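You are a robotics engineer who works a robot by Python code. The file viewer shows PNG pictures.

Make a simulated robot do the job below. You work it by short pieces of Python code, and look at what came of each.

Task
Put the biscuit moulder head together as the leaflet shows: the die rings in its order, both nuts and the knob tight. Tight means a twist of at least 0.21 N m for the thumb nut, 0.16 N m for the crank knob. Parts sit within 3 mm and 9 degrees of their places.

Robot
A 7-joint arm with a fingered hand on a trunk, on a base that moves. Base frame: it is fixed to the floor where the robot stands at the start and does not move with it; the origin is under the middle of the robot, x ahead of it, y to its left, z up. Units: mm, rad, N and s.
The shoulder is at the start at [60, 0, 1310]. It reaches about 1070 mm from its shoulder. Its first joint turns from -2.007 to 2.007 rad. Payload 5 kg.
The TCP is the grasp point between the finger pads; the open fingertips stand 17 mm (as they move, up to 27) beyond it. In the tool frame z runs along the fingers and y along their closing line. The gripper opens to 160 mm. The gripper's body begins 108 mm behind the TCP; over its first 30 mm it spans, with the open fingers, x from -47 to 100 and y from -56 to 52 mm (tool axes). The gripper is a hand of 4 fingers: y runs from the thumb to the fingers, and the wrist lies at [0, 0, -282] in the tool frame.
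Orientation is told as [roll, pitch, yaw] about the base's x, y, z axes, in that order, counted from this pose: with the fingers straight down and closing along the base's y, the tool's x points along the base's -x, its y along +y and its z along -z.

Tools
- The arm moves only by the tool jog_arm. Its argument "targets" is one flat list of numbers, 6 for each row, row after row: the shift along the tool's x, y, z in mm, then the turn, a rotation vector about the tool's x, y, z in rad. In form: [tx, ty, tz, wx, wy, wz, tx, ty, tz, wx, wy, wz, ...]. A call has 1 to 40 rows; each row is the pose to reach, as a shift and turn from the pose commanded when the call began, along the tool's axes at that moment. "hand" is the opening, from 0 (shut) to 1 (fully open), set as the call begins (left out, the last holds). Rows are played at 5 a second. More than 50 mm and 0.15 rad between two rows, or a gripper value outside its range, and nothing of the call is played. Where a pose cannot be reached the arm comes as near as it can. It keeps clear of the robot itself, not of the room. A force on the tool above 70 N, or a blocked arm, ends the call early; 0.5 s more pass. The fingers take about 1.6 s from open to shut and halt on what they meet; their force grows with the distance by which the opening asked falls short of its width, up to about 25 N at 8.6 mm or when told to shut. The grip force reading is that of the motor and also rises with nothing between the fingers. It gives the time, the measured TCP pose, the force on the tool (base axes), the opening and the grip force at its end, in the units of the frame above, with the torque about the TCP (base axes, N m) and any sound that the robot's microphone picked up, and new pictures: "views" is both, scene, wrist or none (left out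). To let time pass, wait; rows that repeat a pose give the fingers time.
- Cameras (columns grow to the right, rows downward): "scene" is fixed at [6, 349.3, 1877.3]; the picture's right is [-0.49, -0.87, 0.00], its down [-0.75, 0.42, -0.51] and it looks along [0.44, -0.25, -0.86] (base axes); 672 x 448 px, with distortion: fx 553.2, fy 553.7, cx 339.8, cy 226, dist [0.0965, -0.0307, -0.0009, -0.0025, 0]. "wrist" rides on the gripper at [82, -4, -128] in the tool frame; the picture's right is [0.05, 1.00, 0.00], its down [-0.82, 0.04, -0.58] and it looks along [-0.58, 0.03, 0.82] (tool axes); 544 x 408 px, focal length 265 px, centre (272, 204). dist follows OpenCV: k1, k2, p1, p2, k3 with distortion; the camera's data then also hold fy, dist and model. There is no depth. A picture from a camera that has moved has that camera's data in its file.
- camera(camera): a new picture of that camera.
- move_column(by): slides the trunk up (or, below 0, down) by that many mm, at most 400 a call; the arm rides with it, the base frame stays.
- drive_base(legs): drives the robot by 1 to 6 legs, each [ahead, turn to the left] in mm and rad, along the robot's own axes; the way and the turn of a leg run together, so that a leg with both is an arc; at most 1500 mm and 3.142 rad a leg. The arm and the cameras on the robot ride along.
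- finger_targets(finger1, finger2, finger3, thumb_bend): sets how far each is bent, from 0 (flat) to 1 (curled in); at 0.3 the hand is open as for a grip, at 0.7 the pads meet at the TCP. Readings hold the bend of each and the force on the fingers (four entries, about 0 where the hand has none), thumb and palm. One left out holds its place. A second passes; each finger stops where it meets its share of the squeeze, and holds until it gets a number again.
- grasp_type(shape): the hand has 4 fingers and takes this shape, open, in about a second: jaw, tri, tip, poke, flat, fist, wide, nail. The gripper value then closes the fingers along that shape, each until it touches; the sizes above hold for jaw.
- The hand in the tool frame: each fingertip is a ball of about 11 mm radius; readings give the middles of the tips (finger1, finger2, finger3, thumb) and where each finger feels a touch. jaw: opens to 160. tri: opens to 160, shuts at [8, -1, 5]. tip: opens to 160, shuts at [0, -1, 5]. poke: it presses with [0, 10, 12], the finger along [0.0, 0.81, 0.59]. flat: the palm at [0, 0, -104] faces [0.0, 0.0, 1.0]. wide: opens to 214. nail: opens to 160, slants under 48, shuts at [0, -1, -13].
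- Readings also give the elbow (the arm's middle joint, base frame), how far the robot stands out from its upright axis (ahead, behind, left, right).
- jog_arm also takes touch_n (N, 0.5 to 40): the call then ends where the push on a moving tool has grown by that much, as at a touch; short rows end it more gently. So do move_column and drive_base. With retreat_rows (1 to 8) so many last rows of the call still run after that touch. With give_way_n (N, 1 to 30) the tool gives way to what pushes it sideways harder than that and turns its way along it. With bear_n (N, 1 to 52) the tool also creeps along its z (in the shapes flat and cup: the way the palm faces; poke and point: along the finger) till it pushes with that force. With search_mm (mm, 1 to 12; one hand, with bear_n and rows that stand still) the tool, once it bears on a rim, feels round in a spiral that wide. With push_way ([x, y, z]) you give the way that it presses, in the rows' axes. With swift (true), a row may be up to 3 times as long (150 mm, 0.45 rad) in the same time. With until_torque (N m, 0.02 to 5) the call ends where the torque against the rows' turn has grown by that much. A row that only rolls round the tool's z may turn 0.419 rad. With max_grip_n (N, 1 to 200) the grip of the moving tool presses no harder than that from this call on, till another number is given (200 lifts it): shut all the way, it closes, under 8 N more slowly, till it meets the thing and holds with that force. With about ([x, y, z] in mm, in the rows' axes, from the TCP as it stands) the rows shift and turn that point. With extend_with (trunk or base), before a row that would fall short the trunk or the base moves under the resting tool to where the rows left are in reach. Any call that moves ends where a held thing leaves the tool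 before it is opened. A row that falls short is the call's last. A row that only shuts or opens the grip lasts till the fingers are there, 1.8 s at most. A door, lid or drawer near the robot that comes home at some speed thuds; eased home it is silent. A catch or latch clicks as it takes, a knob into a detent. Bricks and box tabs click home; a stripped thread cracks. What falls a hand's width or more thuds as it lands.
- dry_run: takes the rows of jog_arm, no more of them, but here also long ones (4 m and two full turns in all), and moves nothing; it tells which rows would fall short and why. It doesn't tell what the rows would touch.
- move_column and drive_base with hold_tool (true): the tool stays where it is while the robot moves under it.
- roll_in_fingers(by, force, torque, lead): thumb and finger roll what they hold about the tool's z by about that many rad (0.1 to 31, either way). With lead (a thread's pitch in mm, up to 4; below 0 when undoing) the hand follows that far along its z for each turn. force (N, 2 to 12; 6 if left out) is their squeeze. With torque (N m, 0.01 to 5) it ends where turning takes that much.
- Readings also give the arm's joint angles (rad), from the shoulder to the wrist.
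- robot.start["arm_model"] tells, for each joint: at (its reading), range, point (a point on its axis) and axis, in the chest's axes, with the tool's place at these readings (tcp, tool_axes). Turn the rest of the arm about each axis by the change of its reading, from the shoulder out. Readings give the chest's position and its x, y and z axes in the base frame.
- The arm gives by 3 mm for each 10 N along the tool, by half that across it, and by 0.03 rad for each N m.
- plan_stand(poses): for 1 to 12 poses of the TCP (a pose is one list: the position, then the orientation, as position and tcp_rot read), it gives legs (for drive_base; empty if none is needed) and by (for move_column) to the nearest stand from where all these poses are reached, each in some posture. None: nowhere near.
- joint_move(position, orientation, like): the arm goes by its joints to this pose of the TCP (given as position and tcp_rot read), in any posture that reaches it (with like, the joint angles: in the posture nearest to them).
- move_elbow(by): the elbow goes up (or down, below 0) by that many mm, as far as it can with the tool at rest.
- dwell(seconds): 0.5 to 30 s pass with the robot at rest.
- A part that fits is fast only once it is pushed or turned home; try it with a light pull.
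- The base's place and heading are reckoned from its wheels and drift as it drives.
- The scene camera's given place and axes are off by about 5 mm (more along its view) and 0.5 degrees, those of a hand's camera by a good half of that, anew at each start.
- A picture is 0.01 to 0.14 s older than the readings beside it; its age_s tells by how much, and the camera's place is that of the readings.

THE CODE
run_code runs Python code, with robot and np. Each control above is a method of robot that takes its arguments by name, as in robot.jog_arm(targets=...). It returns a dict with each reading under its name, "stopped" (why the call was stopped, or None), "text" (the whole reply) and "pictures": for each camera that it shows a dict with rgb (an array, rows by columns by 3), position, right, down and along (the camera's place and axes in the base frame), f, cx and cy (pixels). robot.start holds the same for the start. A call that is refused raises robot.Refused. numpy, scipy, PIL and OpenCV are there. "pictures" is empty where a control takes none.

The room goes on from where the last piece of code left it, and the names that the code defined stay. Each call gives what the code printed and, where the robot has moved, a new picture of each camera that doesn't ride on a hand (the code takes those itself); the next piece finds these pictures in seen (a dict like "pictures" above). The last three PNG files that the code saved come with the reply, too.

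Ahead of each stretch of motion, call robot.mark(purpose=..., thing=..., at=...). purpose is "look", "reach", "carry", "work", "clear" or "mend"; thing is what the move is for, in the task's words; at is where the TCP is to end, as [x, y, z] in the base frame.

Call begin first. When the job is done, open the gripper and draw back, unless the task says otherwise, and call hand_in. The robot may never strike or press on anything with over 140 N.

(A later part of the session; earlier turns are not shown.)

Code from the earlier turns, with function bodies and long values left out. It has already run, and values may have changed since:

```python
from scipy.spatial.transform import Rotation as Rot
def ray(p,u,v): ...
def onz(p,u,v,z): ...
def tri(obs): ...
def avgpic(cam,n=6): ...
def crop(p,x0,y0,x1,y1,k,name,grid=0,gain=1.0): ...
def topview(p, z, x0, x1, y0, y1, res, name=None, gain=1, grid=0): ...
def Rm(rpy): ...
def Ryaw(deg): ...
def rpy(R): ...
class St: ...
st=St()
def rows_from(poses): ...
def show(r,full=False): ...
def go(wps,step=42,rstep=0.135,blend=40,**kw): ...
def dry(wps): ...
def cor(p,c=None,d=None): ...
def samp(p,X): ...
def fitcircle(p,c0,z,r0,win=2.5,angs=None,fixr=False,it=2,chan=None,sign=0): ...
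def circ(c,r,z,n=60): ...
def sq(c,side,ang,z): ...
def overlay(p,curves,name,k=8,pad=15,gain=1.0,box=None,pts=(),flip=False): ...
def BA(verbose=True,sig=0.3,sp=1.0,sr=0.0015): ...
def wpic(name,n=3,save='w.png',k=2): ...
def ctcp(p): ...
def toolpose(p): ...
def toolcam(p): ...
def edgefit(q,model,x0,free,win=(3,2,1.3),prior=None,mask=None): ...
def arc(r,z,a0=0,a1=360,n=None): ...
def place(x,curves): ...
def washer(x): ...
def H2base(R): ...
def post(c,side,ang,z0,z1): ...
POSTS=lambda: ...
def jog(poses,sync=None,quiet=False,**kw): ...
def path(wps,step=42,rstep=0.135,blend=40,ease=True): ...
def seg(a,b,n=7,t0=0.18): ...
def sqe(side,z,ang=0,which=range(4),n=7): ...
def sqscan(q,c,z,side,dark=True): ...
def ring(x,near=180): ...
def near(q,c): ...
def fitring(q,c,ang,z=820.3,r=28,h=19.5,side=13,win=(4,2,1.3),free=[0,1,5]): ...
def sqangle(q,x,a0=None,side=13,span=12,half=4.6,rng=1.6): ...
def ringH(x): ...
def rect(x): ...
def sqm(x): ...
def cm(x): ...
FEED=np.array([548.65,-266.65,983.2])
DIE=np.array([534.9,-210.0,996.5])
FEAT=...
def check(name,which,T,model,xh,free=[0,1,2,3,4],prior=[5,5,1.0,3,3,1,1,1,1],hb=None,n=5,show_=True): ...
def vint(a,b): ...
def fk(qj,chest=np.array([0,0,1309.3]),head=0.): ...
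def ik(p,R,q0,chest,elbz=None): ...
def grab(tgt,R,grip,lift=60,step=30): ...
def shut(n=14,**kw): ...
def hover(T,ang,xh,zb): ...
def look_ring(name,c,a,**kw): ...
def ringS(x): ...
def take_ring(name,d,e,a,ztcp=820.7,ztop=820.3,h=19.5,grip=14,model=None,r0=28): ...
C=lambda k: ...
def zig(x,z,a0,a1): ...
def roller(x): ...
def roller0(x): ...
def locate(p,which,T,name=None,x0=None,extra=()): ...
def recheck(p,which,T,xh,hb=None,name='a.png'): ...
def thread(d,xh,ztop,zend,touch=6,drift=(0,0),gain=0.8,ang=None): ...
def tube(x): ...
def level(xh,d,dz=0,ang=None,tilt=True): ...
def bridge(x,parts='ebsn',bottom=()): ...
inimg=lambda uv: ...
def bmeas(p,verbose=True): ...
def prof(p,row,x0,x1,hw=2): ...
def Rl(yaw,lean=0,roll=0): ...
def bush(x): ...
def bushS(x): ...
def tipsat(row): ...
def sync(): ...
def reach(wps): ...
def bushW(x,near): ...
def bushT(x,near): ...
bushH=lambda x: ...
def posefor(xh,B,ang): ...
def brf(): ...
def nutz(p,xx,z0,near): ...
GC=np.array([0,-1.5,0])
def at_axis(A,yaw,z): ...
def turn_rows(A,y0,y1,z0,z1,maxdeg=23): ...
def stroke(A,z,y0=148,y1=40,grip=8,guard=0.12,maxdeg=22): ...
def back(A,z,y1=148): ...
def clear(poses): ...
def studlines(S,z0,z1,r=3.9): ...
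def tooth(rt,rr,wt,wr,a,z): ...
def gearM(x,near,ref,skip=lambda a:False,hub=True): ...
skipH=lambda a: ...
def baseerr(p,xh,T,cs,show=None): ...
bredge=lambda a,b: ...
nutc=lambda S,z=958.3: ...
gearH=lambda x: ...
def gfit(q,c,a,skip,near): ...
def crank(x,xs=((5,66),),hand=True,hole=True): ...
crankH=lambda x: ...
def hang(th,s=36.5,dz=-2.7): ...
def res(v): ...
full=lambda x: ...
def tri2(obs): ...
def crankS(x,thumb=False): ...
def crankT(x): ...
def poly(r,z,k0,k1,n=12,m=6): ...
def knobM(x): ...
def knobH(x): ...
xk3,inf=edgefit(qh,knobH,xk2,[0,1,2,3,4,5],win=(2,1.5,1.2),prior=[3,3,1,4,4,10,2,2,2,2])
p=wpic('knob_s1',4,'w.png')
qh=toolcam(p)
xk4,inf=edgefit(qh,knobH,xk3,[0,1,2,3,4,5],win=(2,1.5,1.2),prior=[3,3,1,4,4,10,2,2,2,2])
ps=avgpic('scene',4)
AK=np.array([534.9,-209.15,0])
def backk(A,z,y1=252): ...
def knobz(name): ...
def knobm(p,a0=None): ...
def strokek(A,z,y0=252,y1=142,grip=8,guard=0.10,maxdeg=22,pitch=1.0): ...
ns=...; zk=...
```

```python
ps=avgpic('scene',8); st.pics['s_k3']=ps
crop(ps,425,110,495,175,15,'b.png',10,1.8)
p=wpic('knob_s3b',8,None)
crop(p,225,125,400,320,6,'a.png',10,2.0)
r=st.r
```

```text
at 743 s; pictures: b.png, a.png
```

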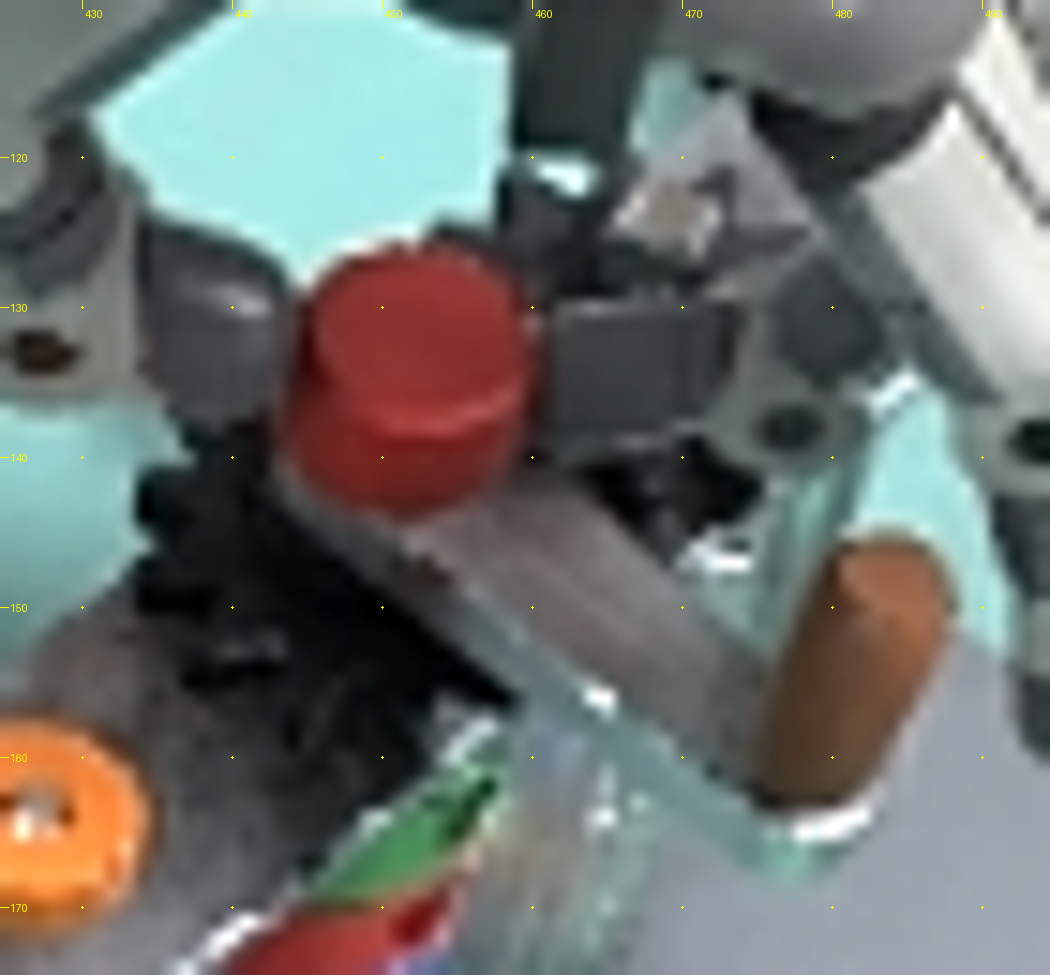

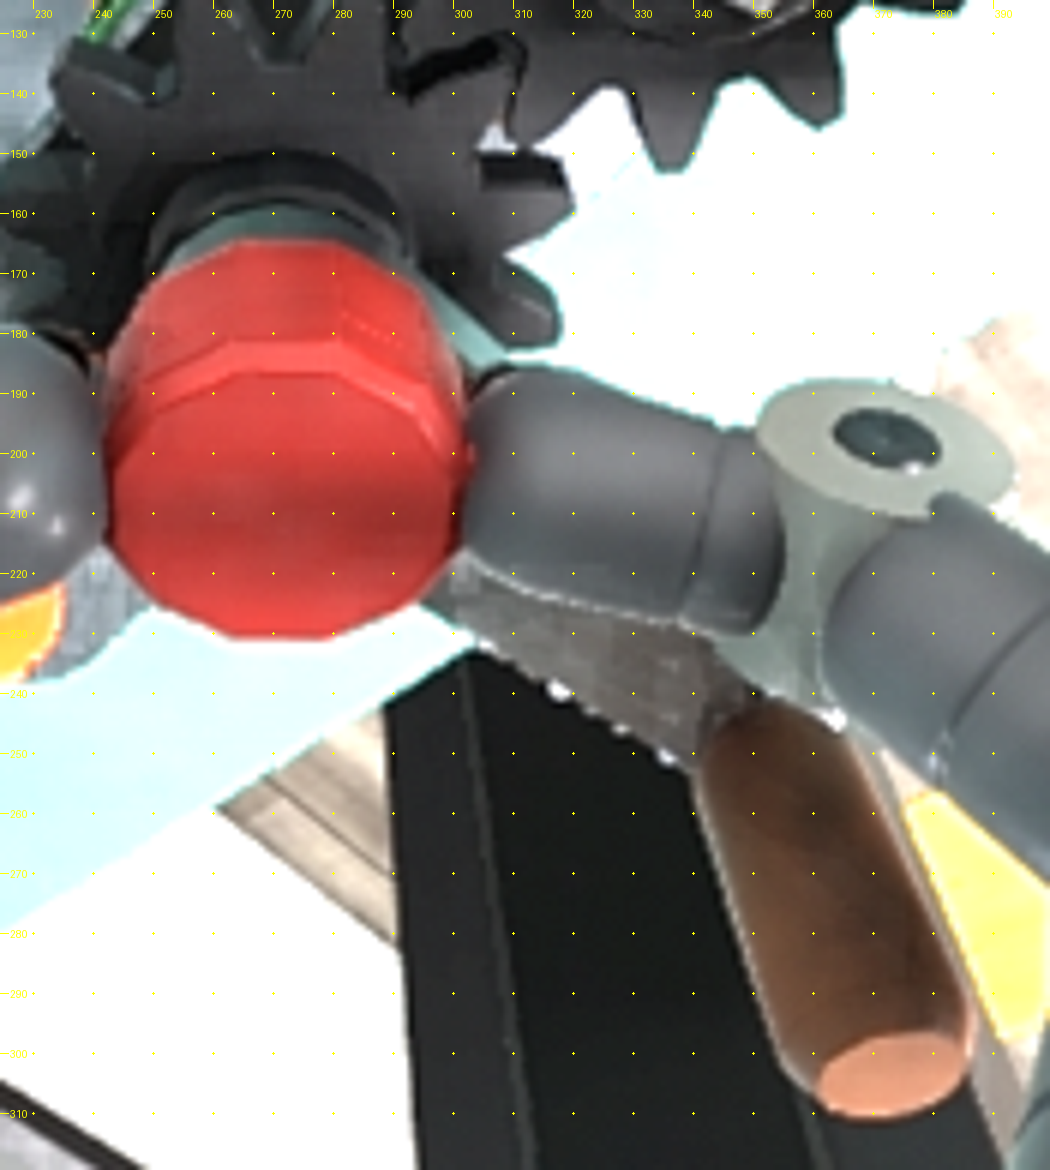

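```python
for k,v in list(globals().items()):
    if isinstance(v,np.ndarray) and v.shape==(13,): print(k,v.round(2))
p=st.pics['knob_s3b'];q=cor(p)
xx,i2=edgefit(q,lambda y:[c+y[:3] for c in FEAT['f']()],[0,0,0],[0,1,2],win=(3,2,1.3),prior=[3,3,0.4]);print(xx,i2)
off=np.r_[xx[:2],0]
def zat(u,v,r):
    # height at which the ray meets the upright cylinder r about the die axis (near side)
    o,d=ray(q,u,v);c=(DIE+off)[:2];a=d[:2]@d[:2];b=2*d[:2]@(o[:2]-c);cc=(o[:2]-c)@(o[:2]-c)-r*r
    t=(-b-np.sqrt(b*b-4*a*cc))/2/a;return round(float((o+t*d)[2]),2)
print('knob bottom',zat(272,164.3,16.35),'shoulder',zat(272,181,16.35))
for r_ in (12,13,14): print(r_,'crank bottom',zat(271,158,r_))
for nm in ('knob_s1','knob_s2','knob_s3b'):
    qq=cor(st.pics[nm]);xf,_=edgefit(qq,lambda y:[c+y[:3] for c in FEAT['f']()],[0,0,0],[0,1,2],win=(3,2,1.3),prior=[3,3,0.4])
    uv={'knob_s1':(372,294),'knob_s2':(373,297),'knob_s3b':(373.5,303.5)}[nm]
    o,d=ray(qq,*uv);c=(DIE+xf)[:2]
    for L in (75.7,):
        a=d[:2]@d[:2];b=2*d[:2]@(o[:2]-c);cc=(o[:2]-c)@(o[:2]-c)-L*L;t=(-b+np.sqrt(b*b-4*a*cc))/2/a;X=o+t*d
        print(nm,X.round(1),np.degrees(np.arctan2(*(X[:2]-c)[::-1]))%360)
```

```text
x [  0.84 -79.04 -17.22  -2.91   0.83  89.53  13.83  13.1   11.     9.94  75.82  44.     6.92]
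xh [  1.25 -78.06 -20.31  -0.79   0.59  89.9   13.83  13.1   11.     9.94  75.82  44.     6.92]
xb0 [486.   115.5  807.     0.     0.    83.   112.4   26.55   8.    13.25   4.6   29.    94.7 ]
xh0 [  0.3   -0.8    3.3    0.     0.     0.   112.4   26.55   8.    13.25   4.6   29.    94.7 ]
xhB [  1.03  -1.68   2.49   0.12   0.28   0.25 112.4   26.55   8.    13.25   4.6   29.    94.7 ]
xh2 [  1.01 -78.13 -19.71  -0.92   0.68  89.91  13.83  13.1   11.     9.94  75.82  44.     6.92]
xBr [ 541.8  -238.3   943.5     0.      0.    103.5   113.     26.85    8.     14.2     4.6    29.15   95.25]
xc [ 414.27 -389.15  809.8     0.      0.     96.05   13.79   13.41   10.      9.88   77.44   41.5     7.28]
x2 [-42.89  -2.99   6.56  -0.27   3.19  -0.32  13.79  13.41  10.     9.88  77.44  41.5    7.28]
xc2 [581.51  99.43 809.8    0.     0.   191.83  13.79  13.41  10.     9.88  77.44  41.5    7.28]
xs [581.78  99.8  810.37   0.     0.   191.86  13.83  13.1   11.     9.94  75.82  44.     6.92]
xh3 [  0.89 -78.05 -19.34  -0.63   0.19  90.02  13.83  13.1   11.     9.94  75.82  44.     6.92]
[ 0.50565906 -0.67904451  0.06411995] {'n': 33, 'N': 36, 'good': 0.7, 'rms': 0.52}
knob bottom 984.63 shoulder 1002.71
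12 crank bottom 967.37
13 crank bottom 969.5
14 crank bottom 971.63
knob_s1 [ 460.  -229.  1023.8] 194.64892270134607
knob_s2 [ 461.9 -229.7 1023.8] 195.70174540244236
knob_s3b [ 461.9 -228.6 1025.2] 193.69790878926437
at 743 s; pictures: none, as the robot has not moved
```

```python
zk=987.6
backk(AK,zk,234)
print(st.r['moment'],st.r['wrist_force'])
r=jog([at_axis(AK,234,zk)]*2,hand=0,max_grip_n=21)
print(r['finger forces'])
r=jog(turn_rows(AK,234,150,zk,zk-0.25,4.2),until_torque=0.22)
print(r['finger forces'],r.get('sound'))
if r['stopped']: sync()
r=robot.dwell(seconds=0.6);st.r=r;print(r['text'])
```

```text
[0.0, -0.01, -0.01] [0.1, -0.9, 0.5]
t 747.4 pos [536.7, -210.4, 987.2] rpy(deg) [   0.1   -0.2 -125.8] F [-0.3, -1.2, 0.2] M [0.01, 0.02, -0.01] w 26.3 gf 21.2 stop None
   mean force: [0.35, -0.25, 0.06] | touch: [-, [0.4, 14.2, -11.4], -, [0.6, -18.4, -14.1]] | joints allow a turn about the tool's z of: [4.189, -4.014]
[0.1, 18.1, 0.0, 0.1, 17.4, 0.1]
t 748.6 pos [536.7, -210.6, 987.2] rpy(deg) [   0.2   -0.2 -134.9] F [0.0, -1.2, -1.5] M [-0.03, -0.03, 0.07] w 26.0 gf 20.5 stop stopped in row 4: the torque grew by the amount asked; the commanded pose is now the measured one
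   touch: [-, [-0.1, 15.5, -12.3], -, [0.1, -17.9, -13.9]] | joints allow a turn about the tool's z of: [4.014, -4.189] | stopped in row 4: the torque grew by the amount asked; the commanded pose is now the measured one
[0.0, 18.0, 0.0, 0.1, 18.3, 0.0] None
sync: dp [ 0.08  0.04 -0.54] rpy [   0.16   -0.09 -135.11] was [   0.      0.   -134.82]
t: 749.2
position: [536.7, -210.6, 987.2]
tcp_rot: [0.004, -0.004, -2.354]
wrist_force: [-0.8, -0.3, 0.6]
mean force: [-0.33, -0.02, 0.5]
moment: [-0.03, -0.03, 0.07]
gripper_width: 26.0
finger_force: 20.9
shape: nail
bend: [0.27, 0.7, 0.15, 0.52]
finger forces: [0.0, 18.2, 0.0, 0.0, 18.3, 0.0]
fingertips: [[30.0, 93.3, 3.2], [-0.1, 22.1, -12.8], [-29.9, 108.0, -0.7], [-0.1, -27.9, -14.4]]
touch: [-, [0.8, 14.8, -11.8], -, [0.7, -17.6, -14.0]]
joint angles: [0.169, 0.545, -0.244, 2.293, 0.284, 0.389, -0.056]
elbow: [403.7, -107.3, 1628.7]
trunk travel left (down, up): [-925.0, 65.0]
robot x, y, heading: [115.2, -60.2, 0.005]
stands out: [525.0, 302.0, 345.0, 345.0]
chest position: [115.6, -59.0, 1316.1]
chest axes: [[1.0, 0.0018, 0.0], [-0.0018, 1.0, 0.0], [0.0, 0.0, 1.0]]
at 749 s; pictures: scene
```

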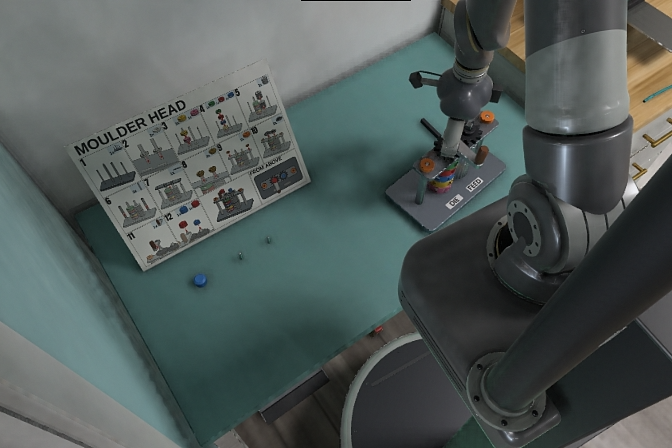

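```python
pk0=wpic('knob_t0',3,None)
def nudge(deg):
    y0=np.degrees(rpy(st.R)[2])%360
    A=st.p+H2base(st.R)@GC
    Rz=Rot.from_euler('z',-deg,degrees=True).as_matrix()
    rows=[]
    for f in (0.5,1,1,1):
        Rf=Rot.from_euler('z',-deg*f,degrees=True).as_matrix()@st.R
        rows.append((A-H2base(Rf)@GC,Rf))
    r=jog(rows,quiet=True)
    print('yaw',round(np.degrees(r['tcp_rot'][2])%360,1),'M',r['moment'],'F',r['wrist_force'],r['touch'],r['finger forces'],r['stopped'],r.get('sound',''))
    return r
for i in range(3):
    r=nudge(3.0)
    if r['moment'][2]>=0.23 or r.get('sound'): break
p=wpic('knob_t1',3,'w.png')
for nm in ('knob_t0','knob_t1'):
    x,inf=edgefit(toolcam(st.pics[nm]),knobH,np.r_[xk4[:5],180,xk4[6:]],[0,1,2,5],win=(2.5,1.5,1.2),prior=[0.5,1,3,4,4,10,2,2,2,2]);print(x[:6].round(2),inf)
```

```text
yaw 222.4 M [0.03, -0.03, 0.28] F [-0.6, -0.7, 0.4] [None, [0.1, 15.3, -11.6], None, [1.0, -17.2, -13.9]] [0.1, 18.8, 0.0, 0.0, 18.9, 0.0] None 
[ -1.19  -1.82   0.37  -0.02   1.82 180.84] {'n': 120, 'N': 120, 'good': 0.82, 'rms': 0.46}
[ -0.73  -1.73  -0.49  -0.02   1.82 183.22] {'n': 120, 'N': 120, 'good': 0.73, 'rms': 0.52}
at 750 s; pictures: scene, w.png
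```

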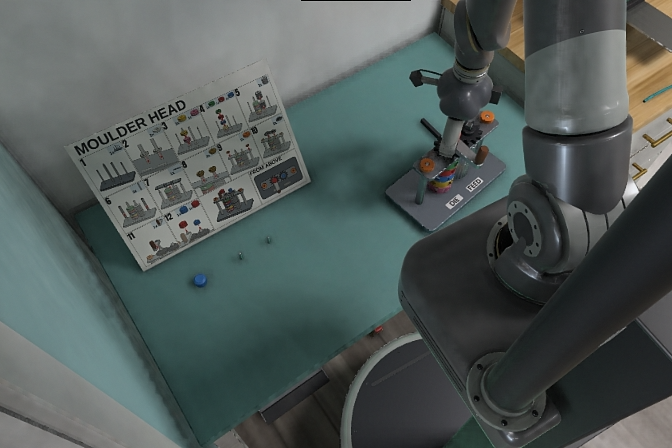

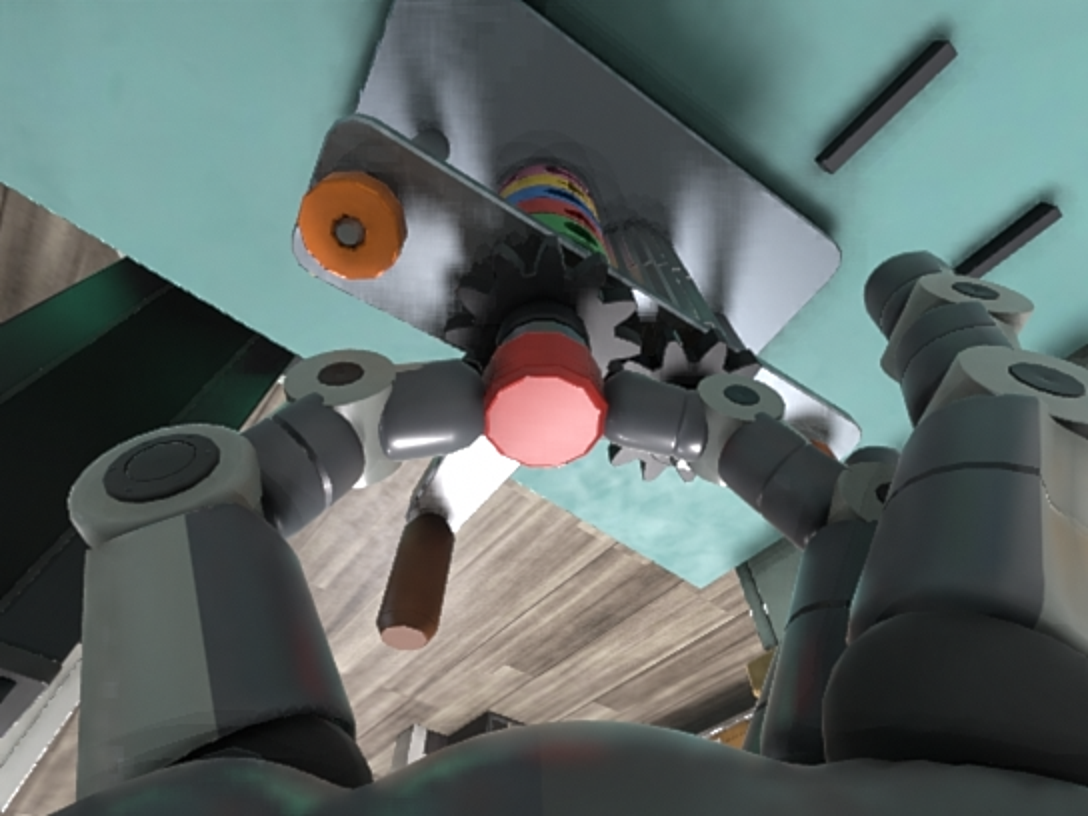

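```python
ps=avgpic('scene',8); st.pics['s_k4']=ps
def hc(p):
    a=p['rgb'].astype(float)[140:168,470:493]
    m=np.clip((a[...,0]-a[...,2])/(a.sum(2)/3+10)*2.5-0.2,0,1)
    Y,X=np.mgrid[140:168,470:493];return np.round([(m*X).sum()/m.sum(),(m*Y).sum()/m.sum(),m.sum()],2)
for nm in ('s_k1','s_k3','s_k4'): print(nm,hc(st.pics[nm]))
p=st.pics['knob_t1'];q=cor(p)
crop(p,185,130,345,335,6,'a.png',10,1.3)
CAP=np.array([581.8,360.5,818.])
for yp in (100,140,180):
    w=[(st.p+[0,0,55],st.R),([560,0,1040],Ryaw((222+yp)/2)),(np.r_[CAP[:2],900],Ryaw(yp)),(np.r_[CAP[:2],802],Ryaw(yp))]
    print(yp,reach(w),clear(path(w)),clear(w[-1:]))
    w+=[(np.r_[CAP[:2],900],Ryaw(yp))]
    for yf in (119,164,209):
        print('    ',yf,reach(w+[([560,-100,1050],Ryaw(yf)),(np.r_[FEED[:2],1050],Ryaw(yf)),(np.r_[FEED[:2],972],Ryaw(yf))]))
```

```text
s_k1 [481.79 154.61 126.41]
s_k3 [481.54 153.87 132.36]
s_k4 [481.58 153.77 129.65]
100 every row is in reach [ 28.5 212.8] [ 28.5 212.8]
     119 every row is in reach
     164 every row is in reach
     209 every row is in reach
140 every row is in reach [ 43.7 212. ] [ 43.7 212. ]
     119 every row is in reach
     164 every row is in reach
     209 every row is in reach
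180 every row is in reach [ 46.2 184.3] [ 46.2 184.3]
     119 every row is in reach
     164 every row is in reach
     209 every row is in reach
at 750 s; pictures: scene, a.png
```

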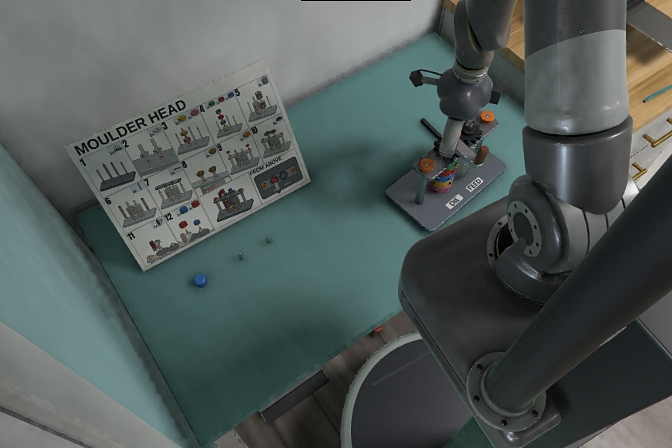

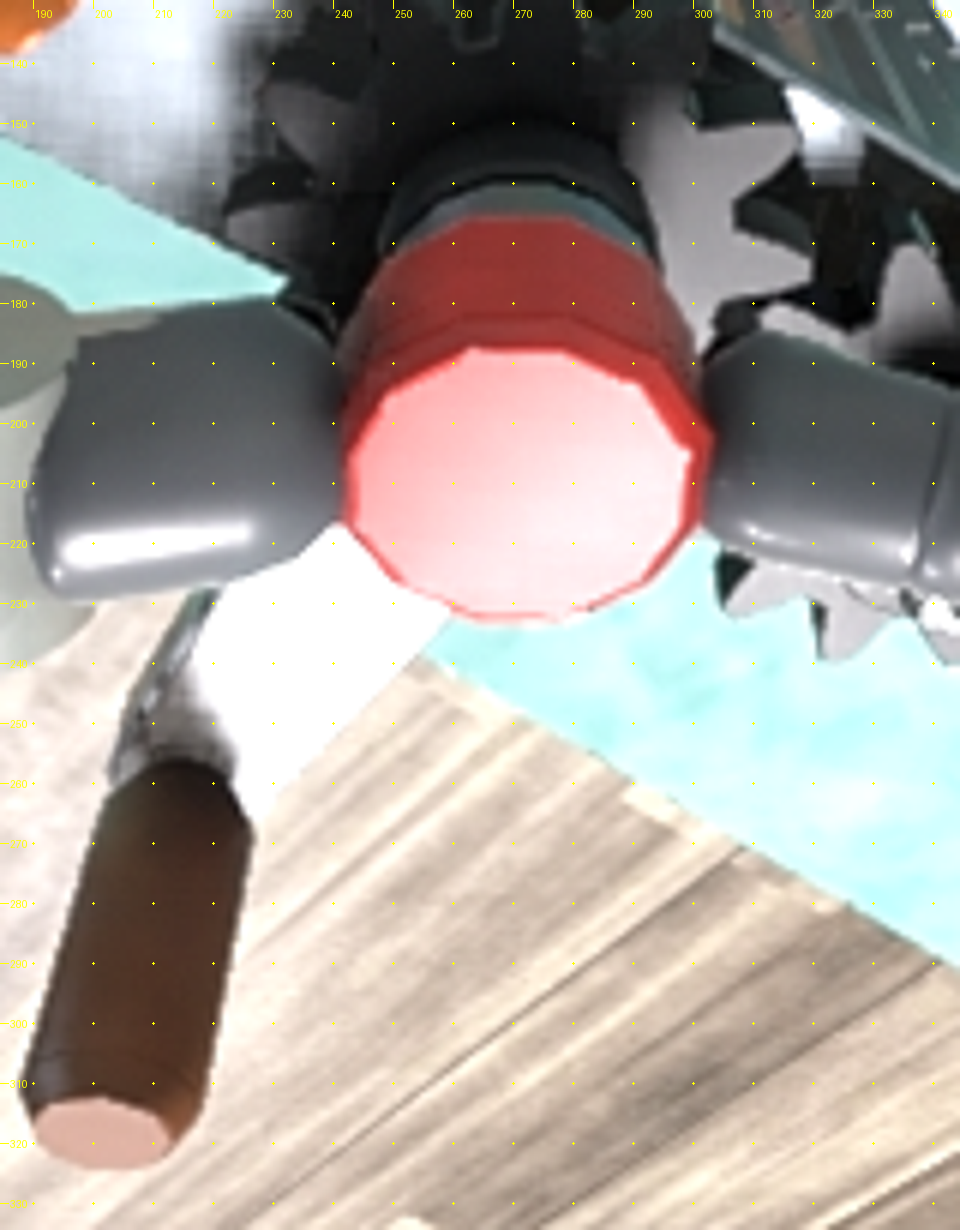

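```python
robot.mark(purpose='clear',thing='red knob',at=[536,-210,1040])
p0=st.p.copy();R=Ryaw(222.3)
r=jog([(st.p,st.R),(p0+[0,0,8],R),(p0+[0,0,30],R),(p0+[0,0,55],R)],hand=0.26,max_grip_n=20)
robot.mark(purpose='reach',thing='blue cap',at=[581.8,360.5,802])
tp,R=at_axis(CAP,132,843)
w=[([545,-80,1050],Ryaw(200)),([572,320,940],Ryaw(136)),(tp,R)]
print(reach(w),clear(path(w)))
r=go(w)
p=wpic('cap_h',6,'w.png')
ps=avgpic('scene',6); st.pics['s_c0']=ps
crop(ps,400,100,510,210,9,'b.png',10,1.6)
crop(p,240,130,305,200,14,'a.png',10,1.4)
```

```text
t 752.1 pos [536.5, -210.7, 1041.4] rpy(deg) [  -0.2   -0.1 -137.5] F [-0.1, -0.3, -0.4] M [-0.01, -0.01, -0.01] w 40.7 gf 0.1 stop None
   joints allow a turn about the tool's z of: [4.538, -4.014]
every row is in reach [ 60.9 222.9]
t 756.2 pos [581.2, 360.0, 843.7] rpy(deg) [  0.1   0.2 132.1] F [-0.5, -0.6, 0.0] M [0.0, -0.02, 0.0] w 40.7 gf 0.0 stop None
   joints allow a turn about the tool's z of: [0.873, -6.283]
at 756 s; pictures: scene, w.png, b.png, a.png
```

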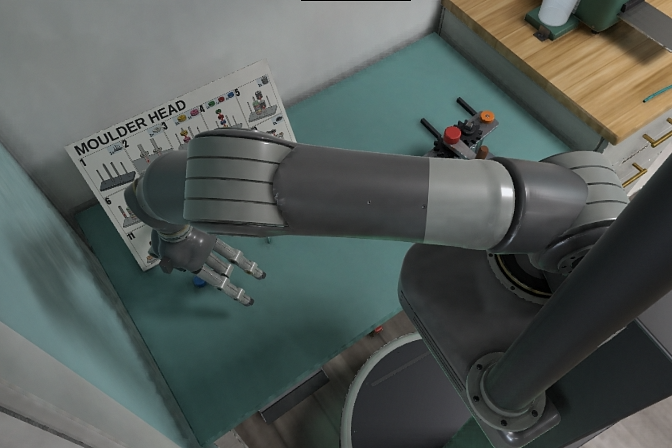

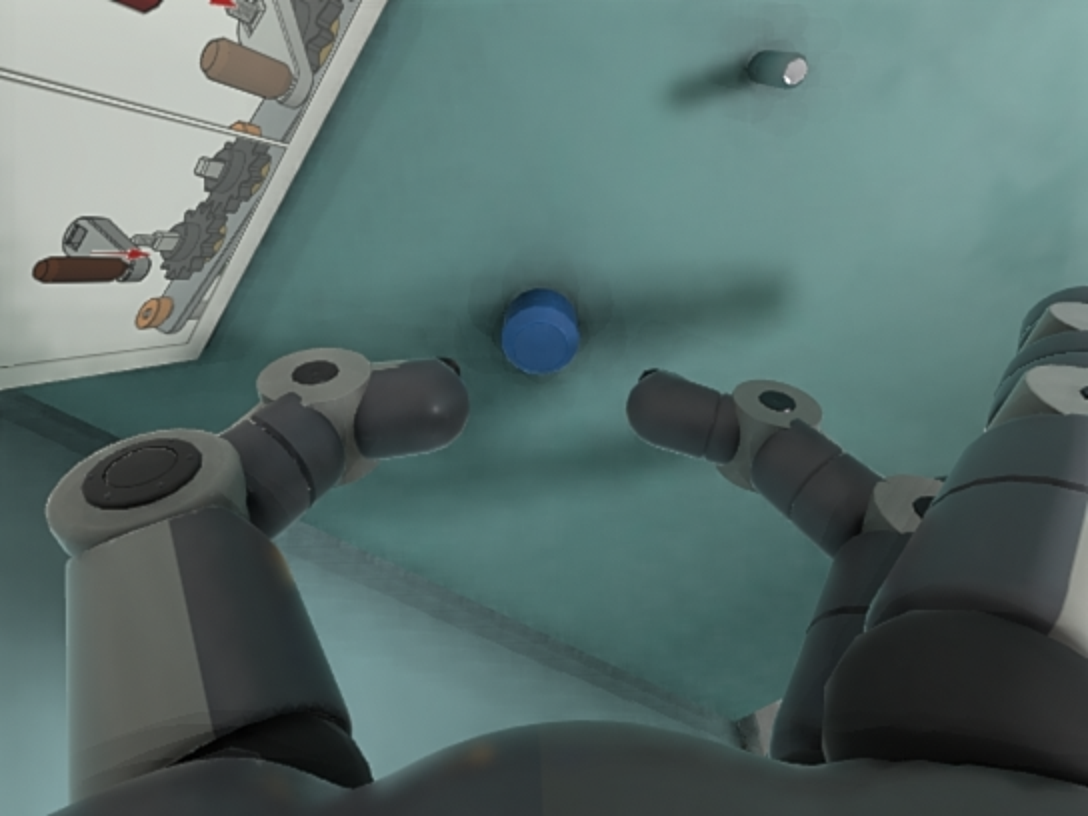

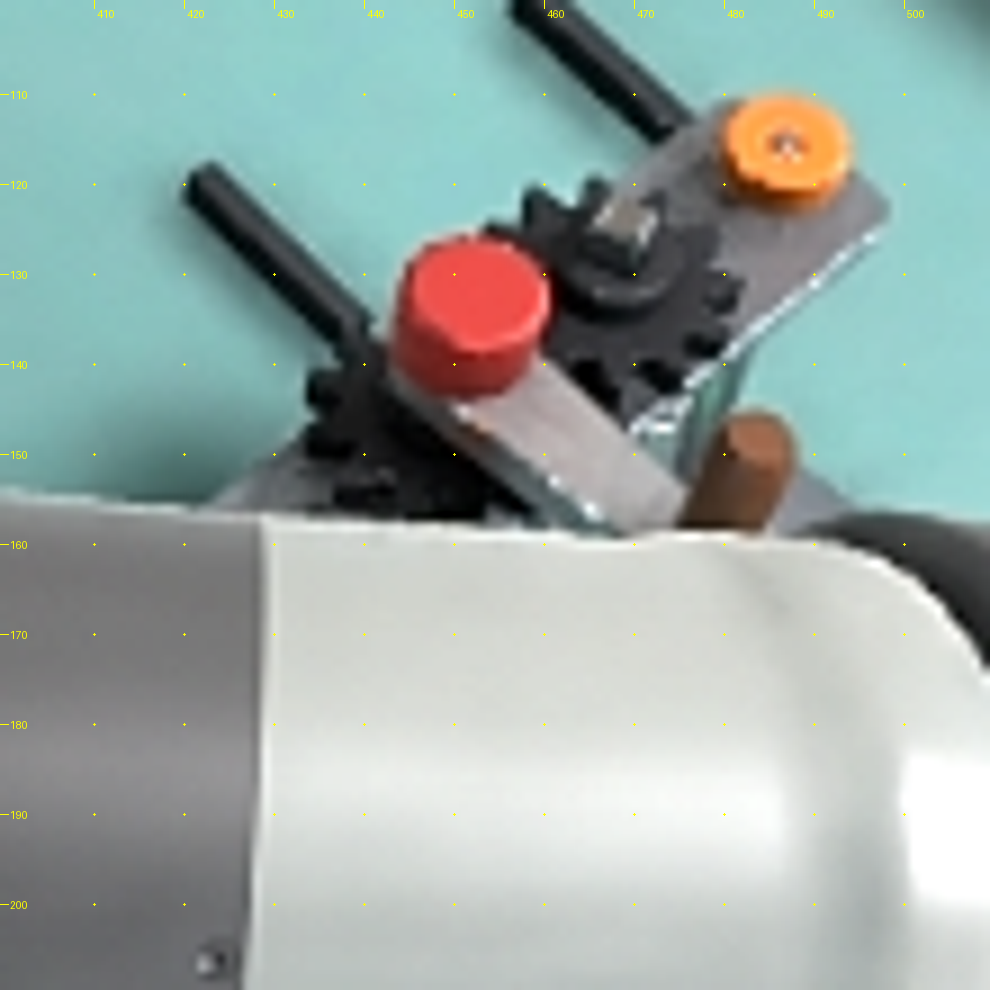

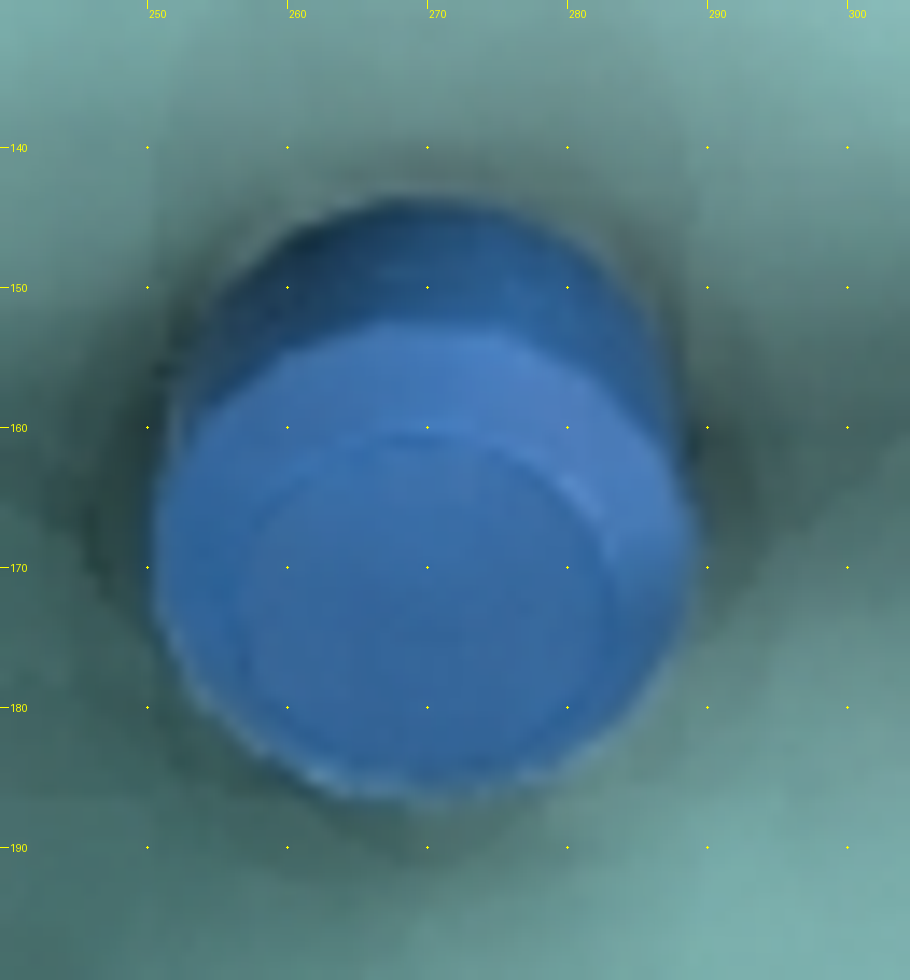

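```python
p=st.pics['cap_h'];q=cor(p)
# x=[x,y,z bottom,rx,ry,dir to camera,R,shoulder,height,top R]
def capM(x): return place(x,[arc(x[6],0,-70,70,29),arc(x[6],x[7],-65,65,27),arc(x[6],x[7],80,150,15),arc(x[6],x[7],210,280,15),arc(x[9],x[8],-90,90,25)])
c0=onz(q,270,169,814);print(c0)
x0=[c0[0],c0[1],800,0,0,312,12.8,14,18,8.8]
xc_,inf=edgefit(q,capM,x0,[0,1,6,7,8,9],win=(2.5,1.8,1.2),prior=[3,3,1,1,1,10,2,3,3,2])
print(xc_.round(2),inf)
overlay(q,capM(xc_),'a.png',k=16,pad=8,gain=1.5)
print(toolpose(p)[0],st.p)
```

```text
[583.21671634 359.62903517 814.        ]
[582.84 360.38 800.     0.     0.   312.    12.57  14.47  17.52   8.65] {'n': 102, 'N': 111, 'good': 0.95, 'rms': 0.29}
[580.81807412 358.37701035 841.6182477 ] [580.68528276 359.49630409 843.        ]
at 756 s; pictures: a.png
```

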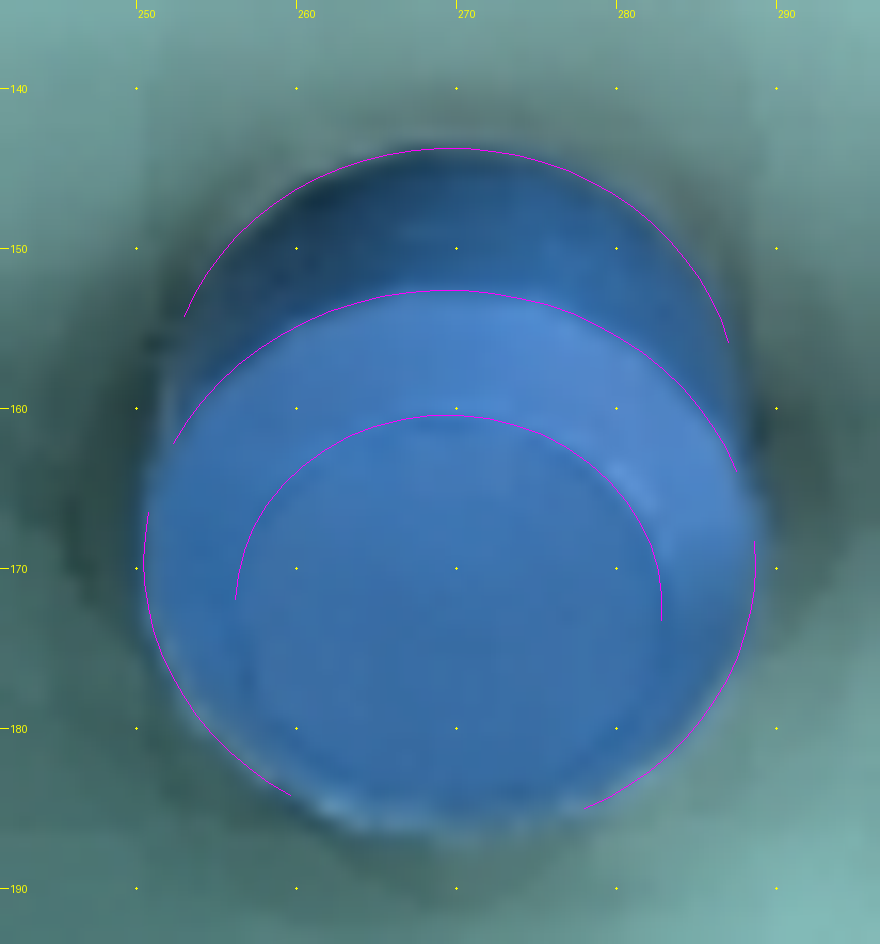

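```python
CAP=np.array([582.4,361.6,817.5])
tp,R=at_axis(CAP,132,800.2)
robot.mark(purpose='reach',thing='blue cap',at=[float(v) for v in tp.round(1)])
r=go([(tp+[0,0,12],R),(tp,R)],step=16,touch_n=3,hand=0.23)
if r['stopped']: sync()
print(r['touch'])
p=wpic('cap_o',4,'w.png');qh=toolcam(p)
xch,inf=edgefit(qh,capM,np.r_[0,-1.5,0,0,0,180,xc_[6:]],[0,1,2],win=(3,2,1.2),prior=[3,3,1,4,4,10,2,2,2,2])
print(xch.round(2),inf)
overlay(qh,capM(xch),'a.png',k=12,pad=14,gain=1.5)
```

```text
t 758.3 pos [581.4, 362.3, 800.7] rpy(deg) [  0.    0.2 132.1] F [0.1, 1.3, -0.1] M [0.0, 0.01, 0.01] w 36.0 gf 0.2 stop None
   joints allow a turn about the tool's z of: [0.873, -6.283]
Traceback (most recent call last):
  File "code234", line 6, in <module>
    print(r['touch'])
          ~^^^^^^^^^
KeyError: 'touch'
at 758 s; pictures: scene
```

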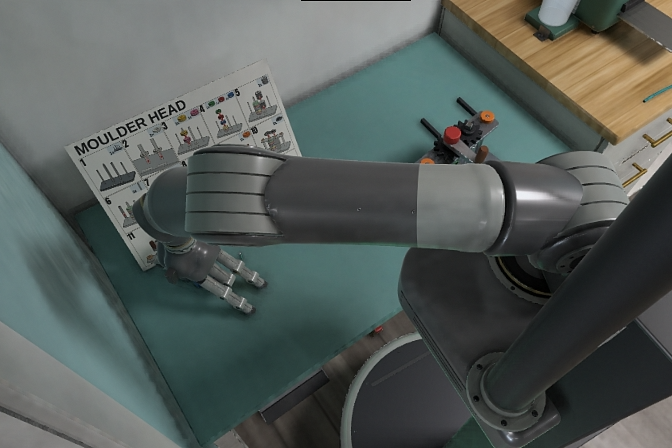

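```python
p=wpic('cap_o',4,'w.png');qh=toolcam(p)
xch,inf=edgefit(qh,capM,np.r_[0,-1.5,0,0,0,180,xc_[6:]],[0,1,2],win=(3,2,1.2),prior=[3,3,1,4,4,10,2,2,2,2])
print(xch.round(2),inf,p['tips'])
overlay(qh,capM(xch),'a.png',k=12,pad=14,gain=1.5)
```

```text
[ -1.35  -1.35   1.51   0.     0.   180.    12.57  14.47  17.52   8.65] {'n': 108, 'N': 111, 'good': 0.87, 'rms': 0.41} [[ 30.  125.1 -15.5]
 [ -0.6  28.6 -11. ]
 [-29.8 124.3 -14.7]
 [ -0.3 -31.3 -14.3]]
at 758 s; pictures: w.png, a.png
```

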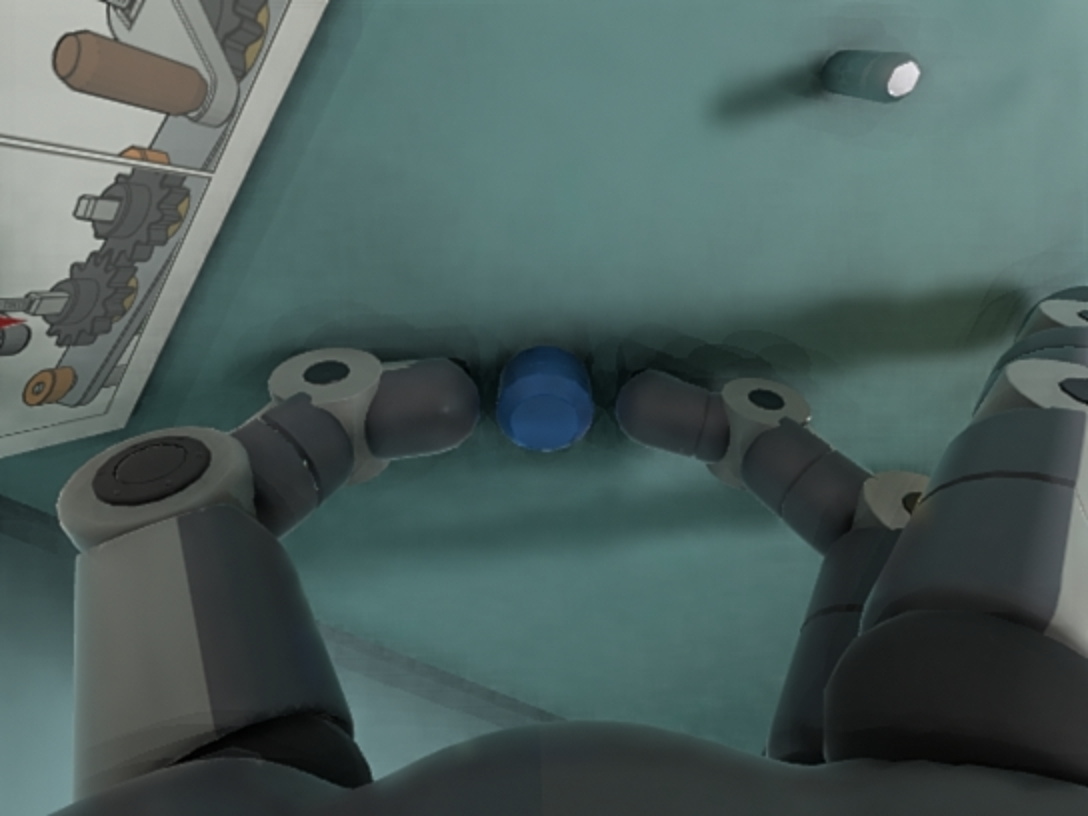

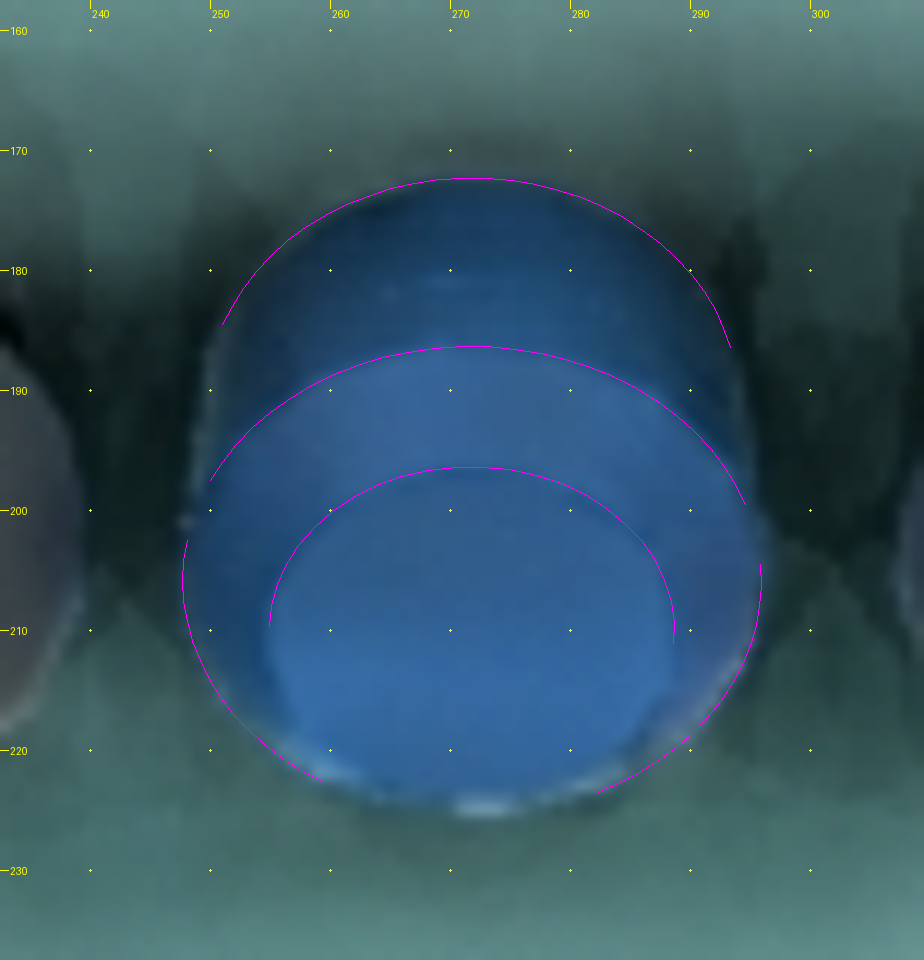

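```python
r=shut(5.5)
print(r.get('touch'))
robot.mark(purpose='carry',thing='blue cap',at=[548,-267,1020])
p0=st.p.copy()
r=go([(p0+[0,0,28],st.R)],step=10)
print(r.get('touch'),r['finger forces'])
p=wpic('cap_l',4,'w.png');qh=toolcam(p)
def capH(x): return place(x,[arc(x[6],0,-65,65,27),arc(x[6],x[7],-55,55,23),arc(x[6],x[7],120,150,7),arc(x[6],x[7],210,240,7),arc(x[9],x[8],-90,90,25)])
xch,inf=edgefit(qh,capH,np.r_[0,-1.5,0,0,0,180,xc_[6:]],[0,1,2,3,4],win=(3,2,1.2),prior=[3,3,0.7,4,4,10,2,2,2,2])
print(xch.round(2),inf)
overlay(qh,capH(xch),'a.png',k=12,pad=14,gain=1.5)
```

```text
t 759.8 pos [580.5, 360.4, 801.1] rpy(deg) [  0.3   0.1 132.1] F [-1.9, -0.5, 4.4] M [-0.22, 0.3, -0.09] w 21.1 gf 5.4 stop None
   mean force: [-0.23, -0.17, 0.48] | touch: [[30.7, 114.8, 2.2], [-0.6, 10.9, -11.5], [-30.0, 115.1, 2.7], [0.3, -14.5, -14.7]] | joints allow a turn about the tool's z of: [0.873, -6.283]
[[30.1, 114.8, -7.2], [0.1, 19.5, -11.6], [-30.3, 115.1, -6.9], [0.2, -24.5, -14.2]] [2.0, 4.2, 1.7, 0.0, 4.3, 0.1]
[[30.7, 114.8, 2.2], [-0.6, 10.9, -11.5], [-30.0, 115.1, 2.7], [0.3, -14.5, -14.7]]
t 761.2 pos [581.7, 359.8, 829.5] rpy(deg) [ -0.1   0.  132. ] F [-0.6, -0.3, -0.3] M [0.06, -0.04, -0.01] w 21.1 gf 5.5 stop None
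   touch: [-, [0.0, 10.4, -11.1], -, [-0.2, -14.9, -12.9]] | joints allow a turn about the tool's z of: [0.873, -6.283]
[None, [0.0, 10.4, -11.1], None, [-0.2, -14.9, -12.9]] [0.1, 4.1, 0.0, 0.1, 4.2, 0.0]
[ -0.58  -2.12  -0.25   0.46   2.59 180.    12.57  14.47  17.52   8.65] {'n': 86, 'N': 89, 'good': 0.79, 'rms': 0.46}
at 761 s; pictures: scene, w.png, a.png
```

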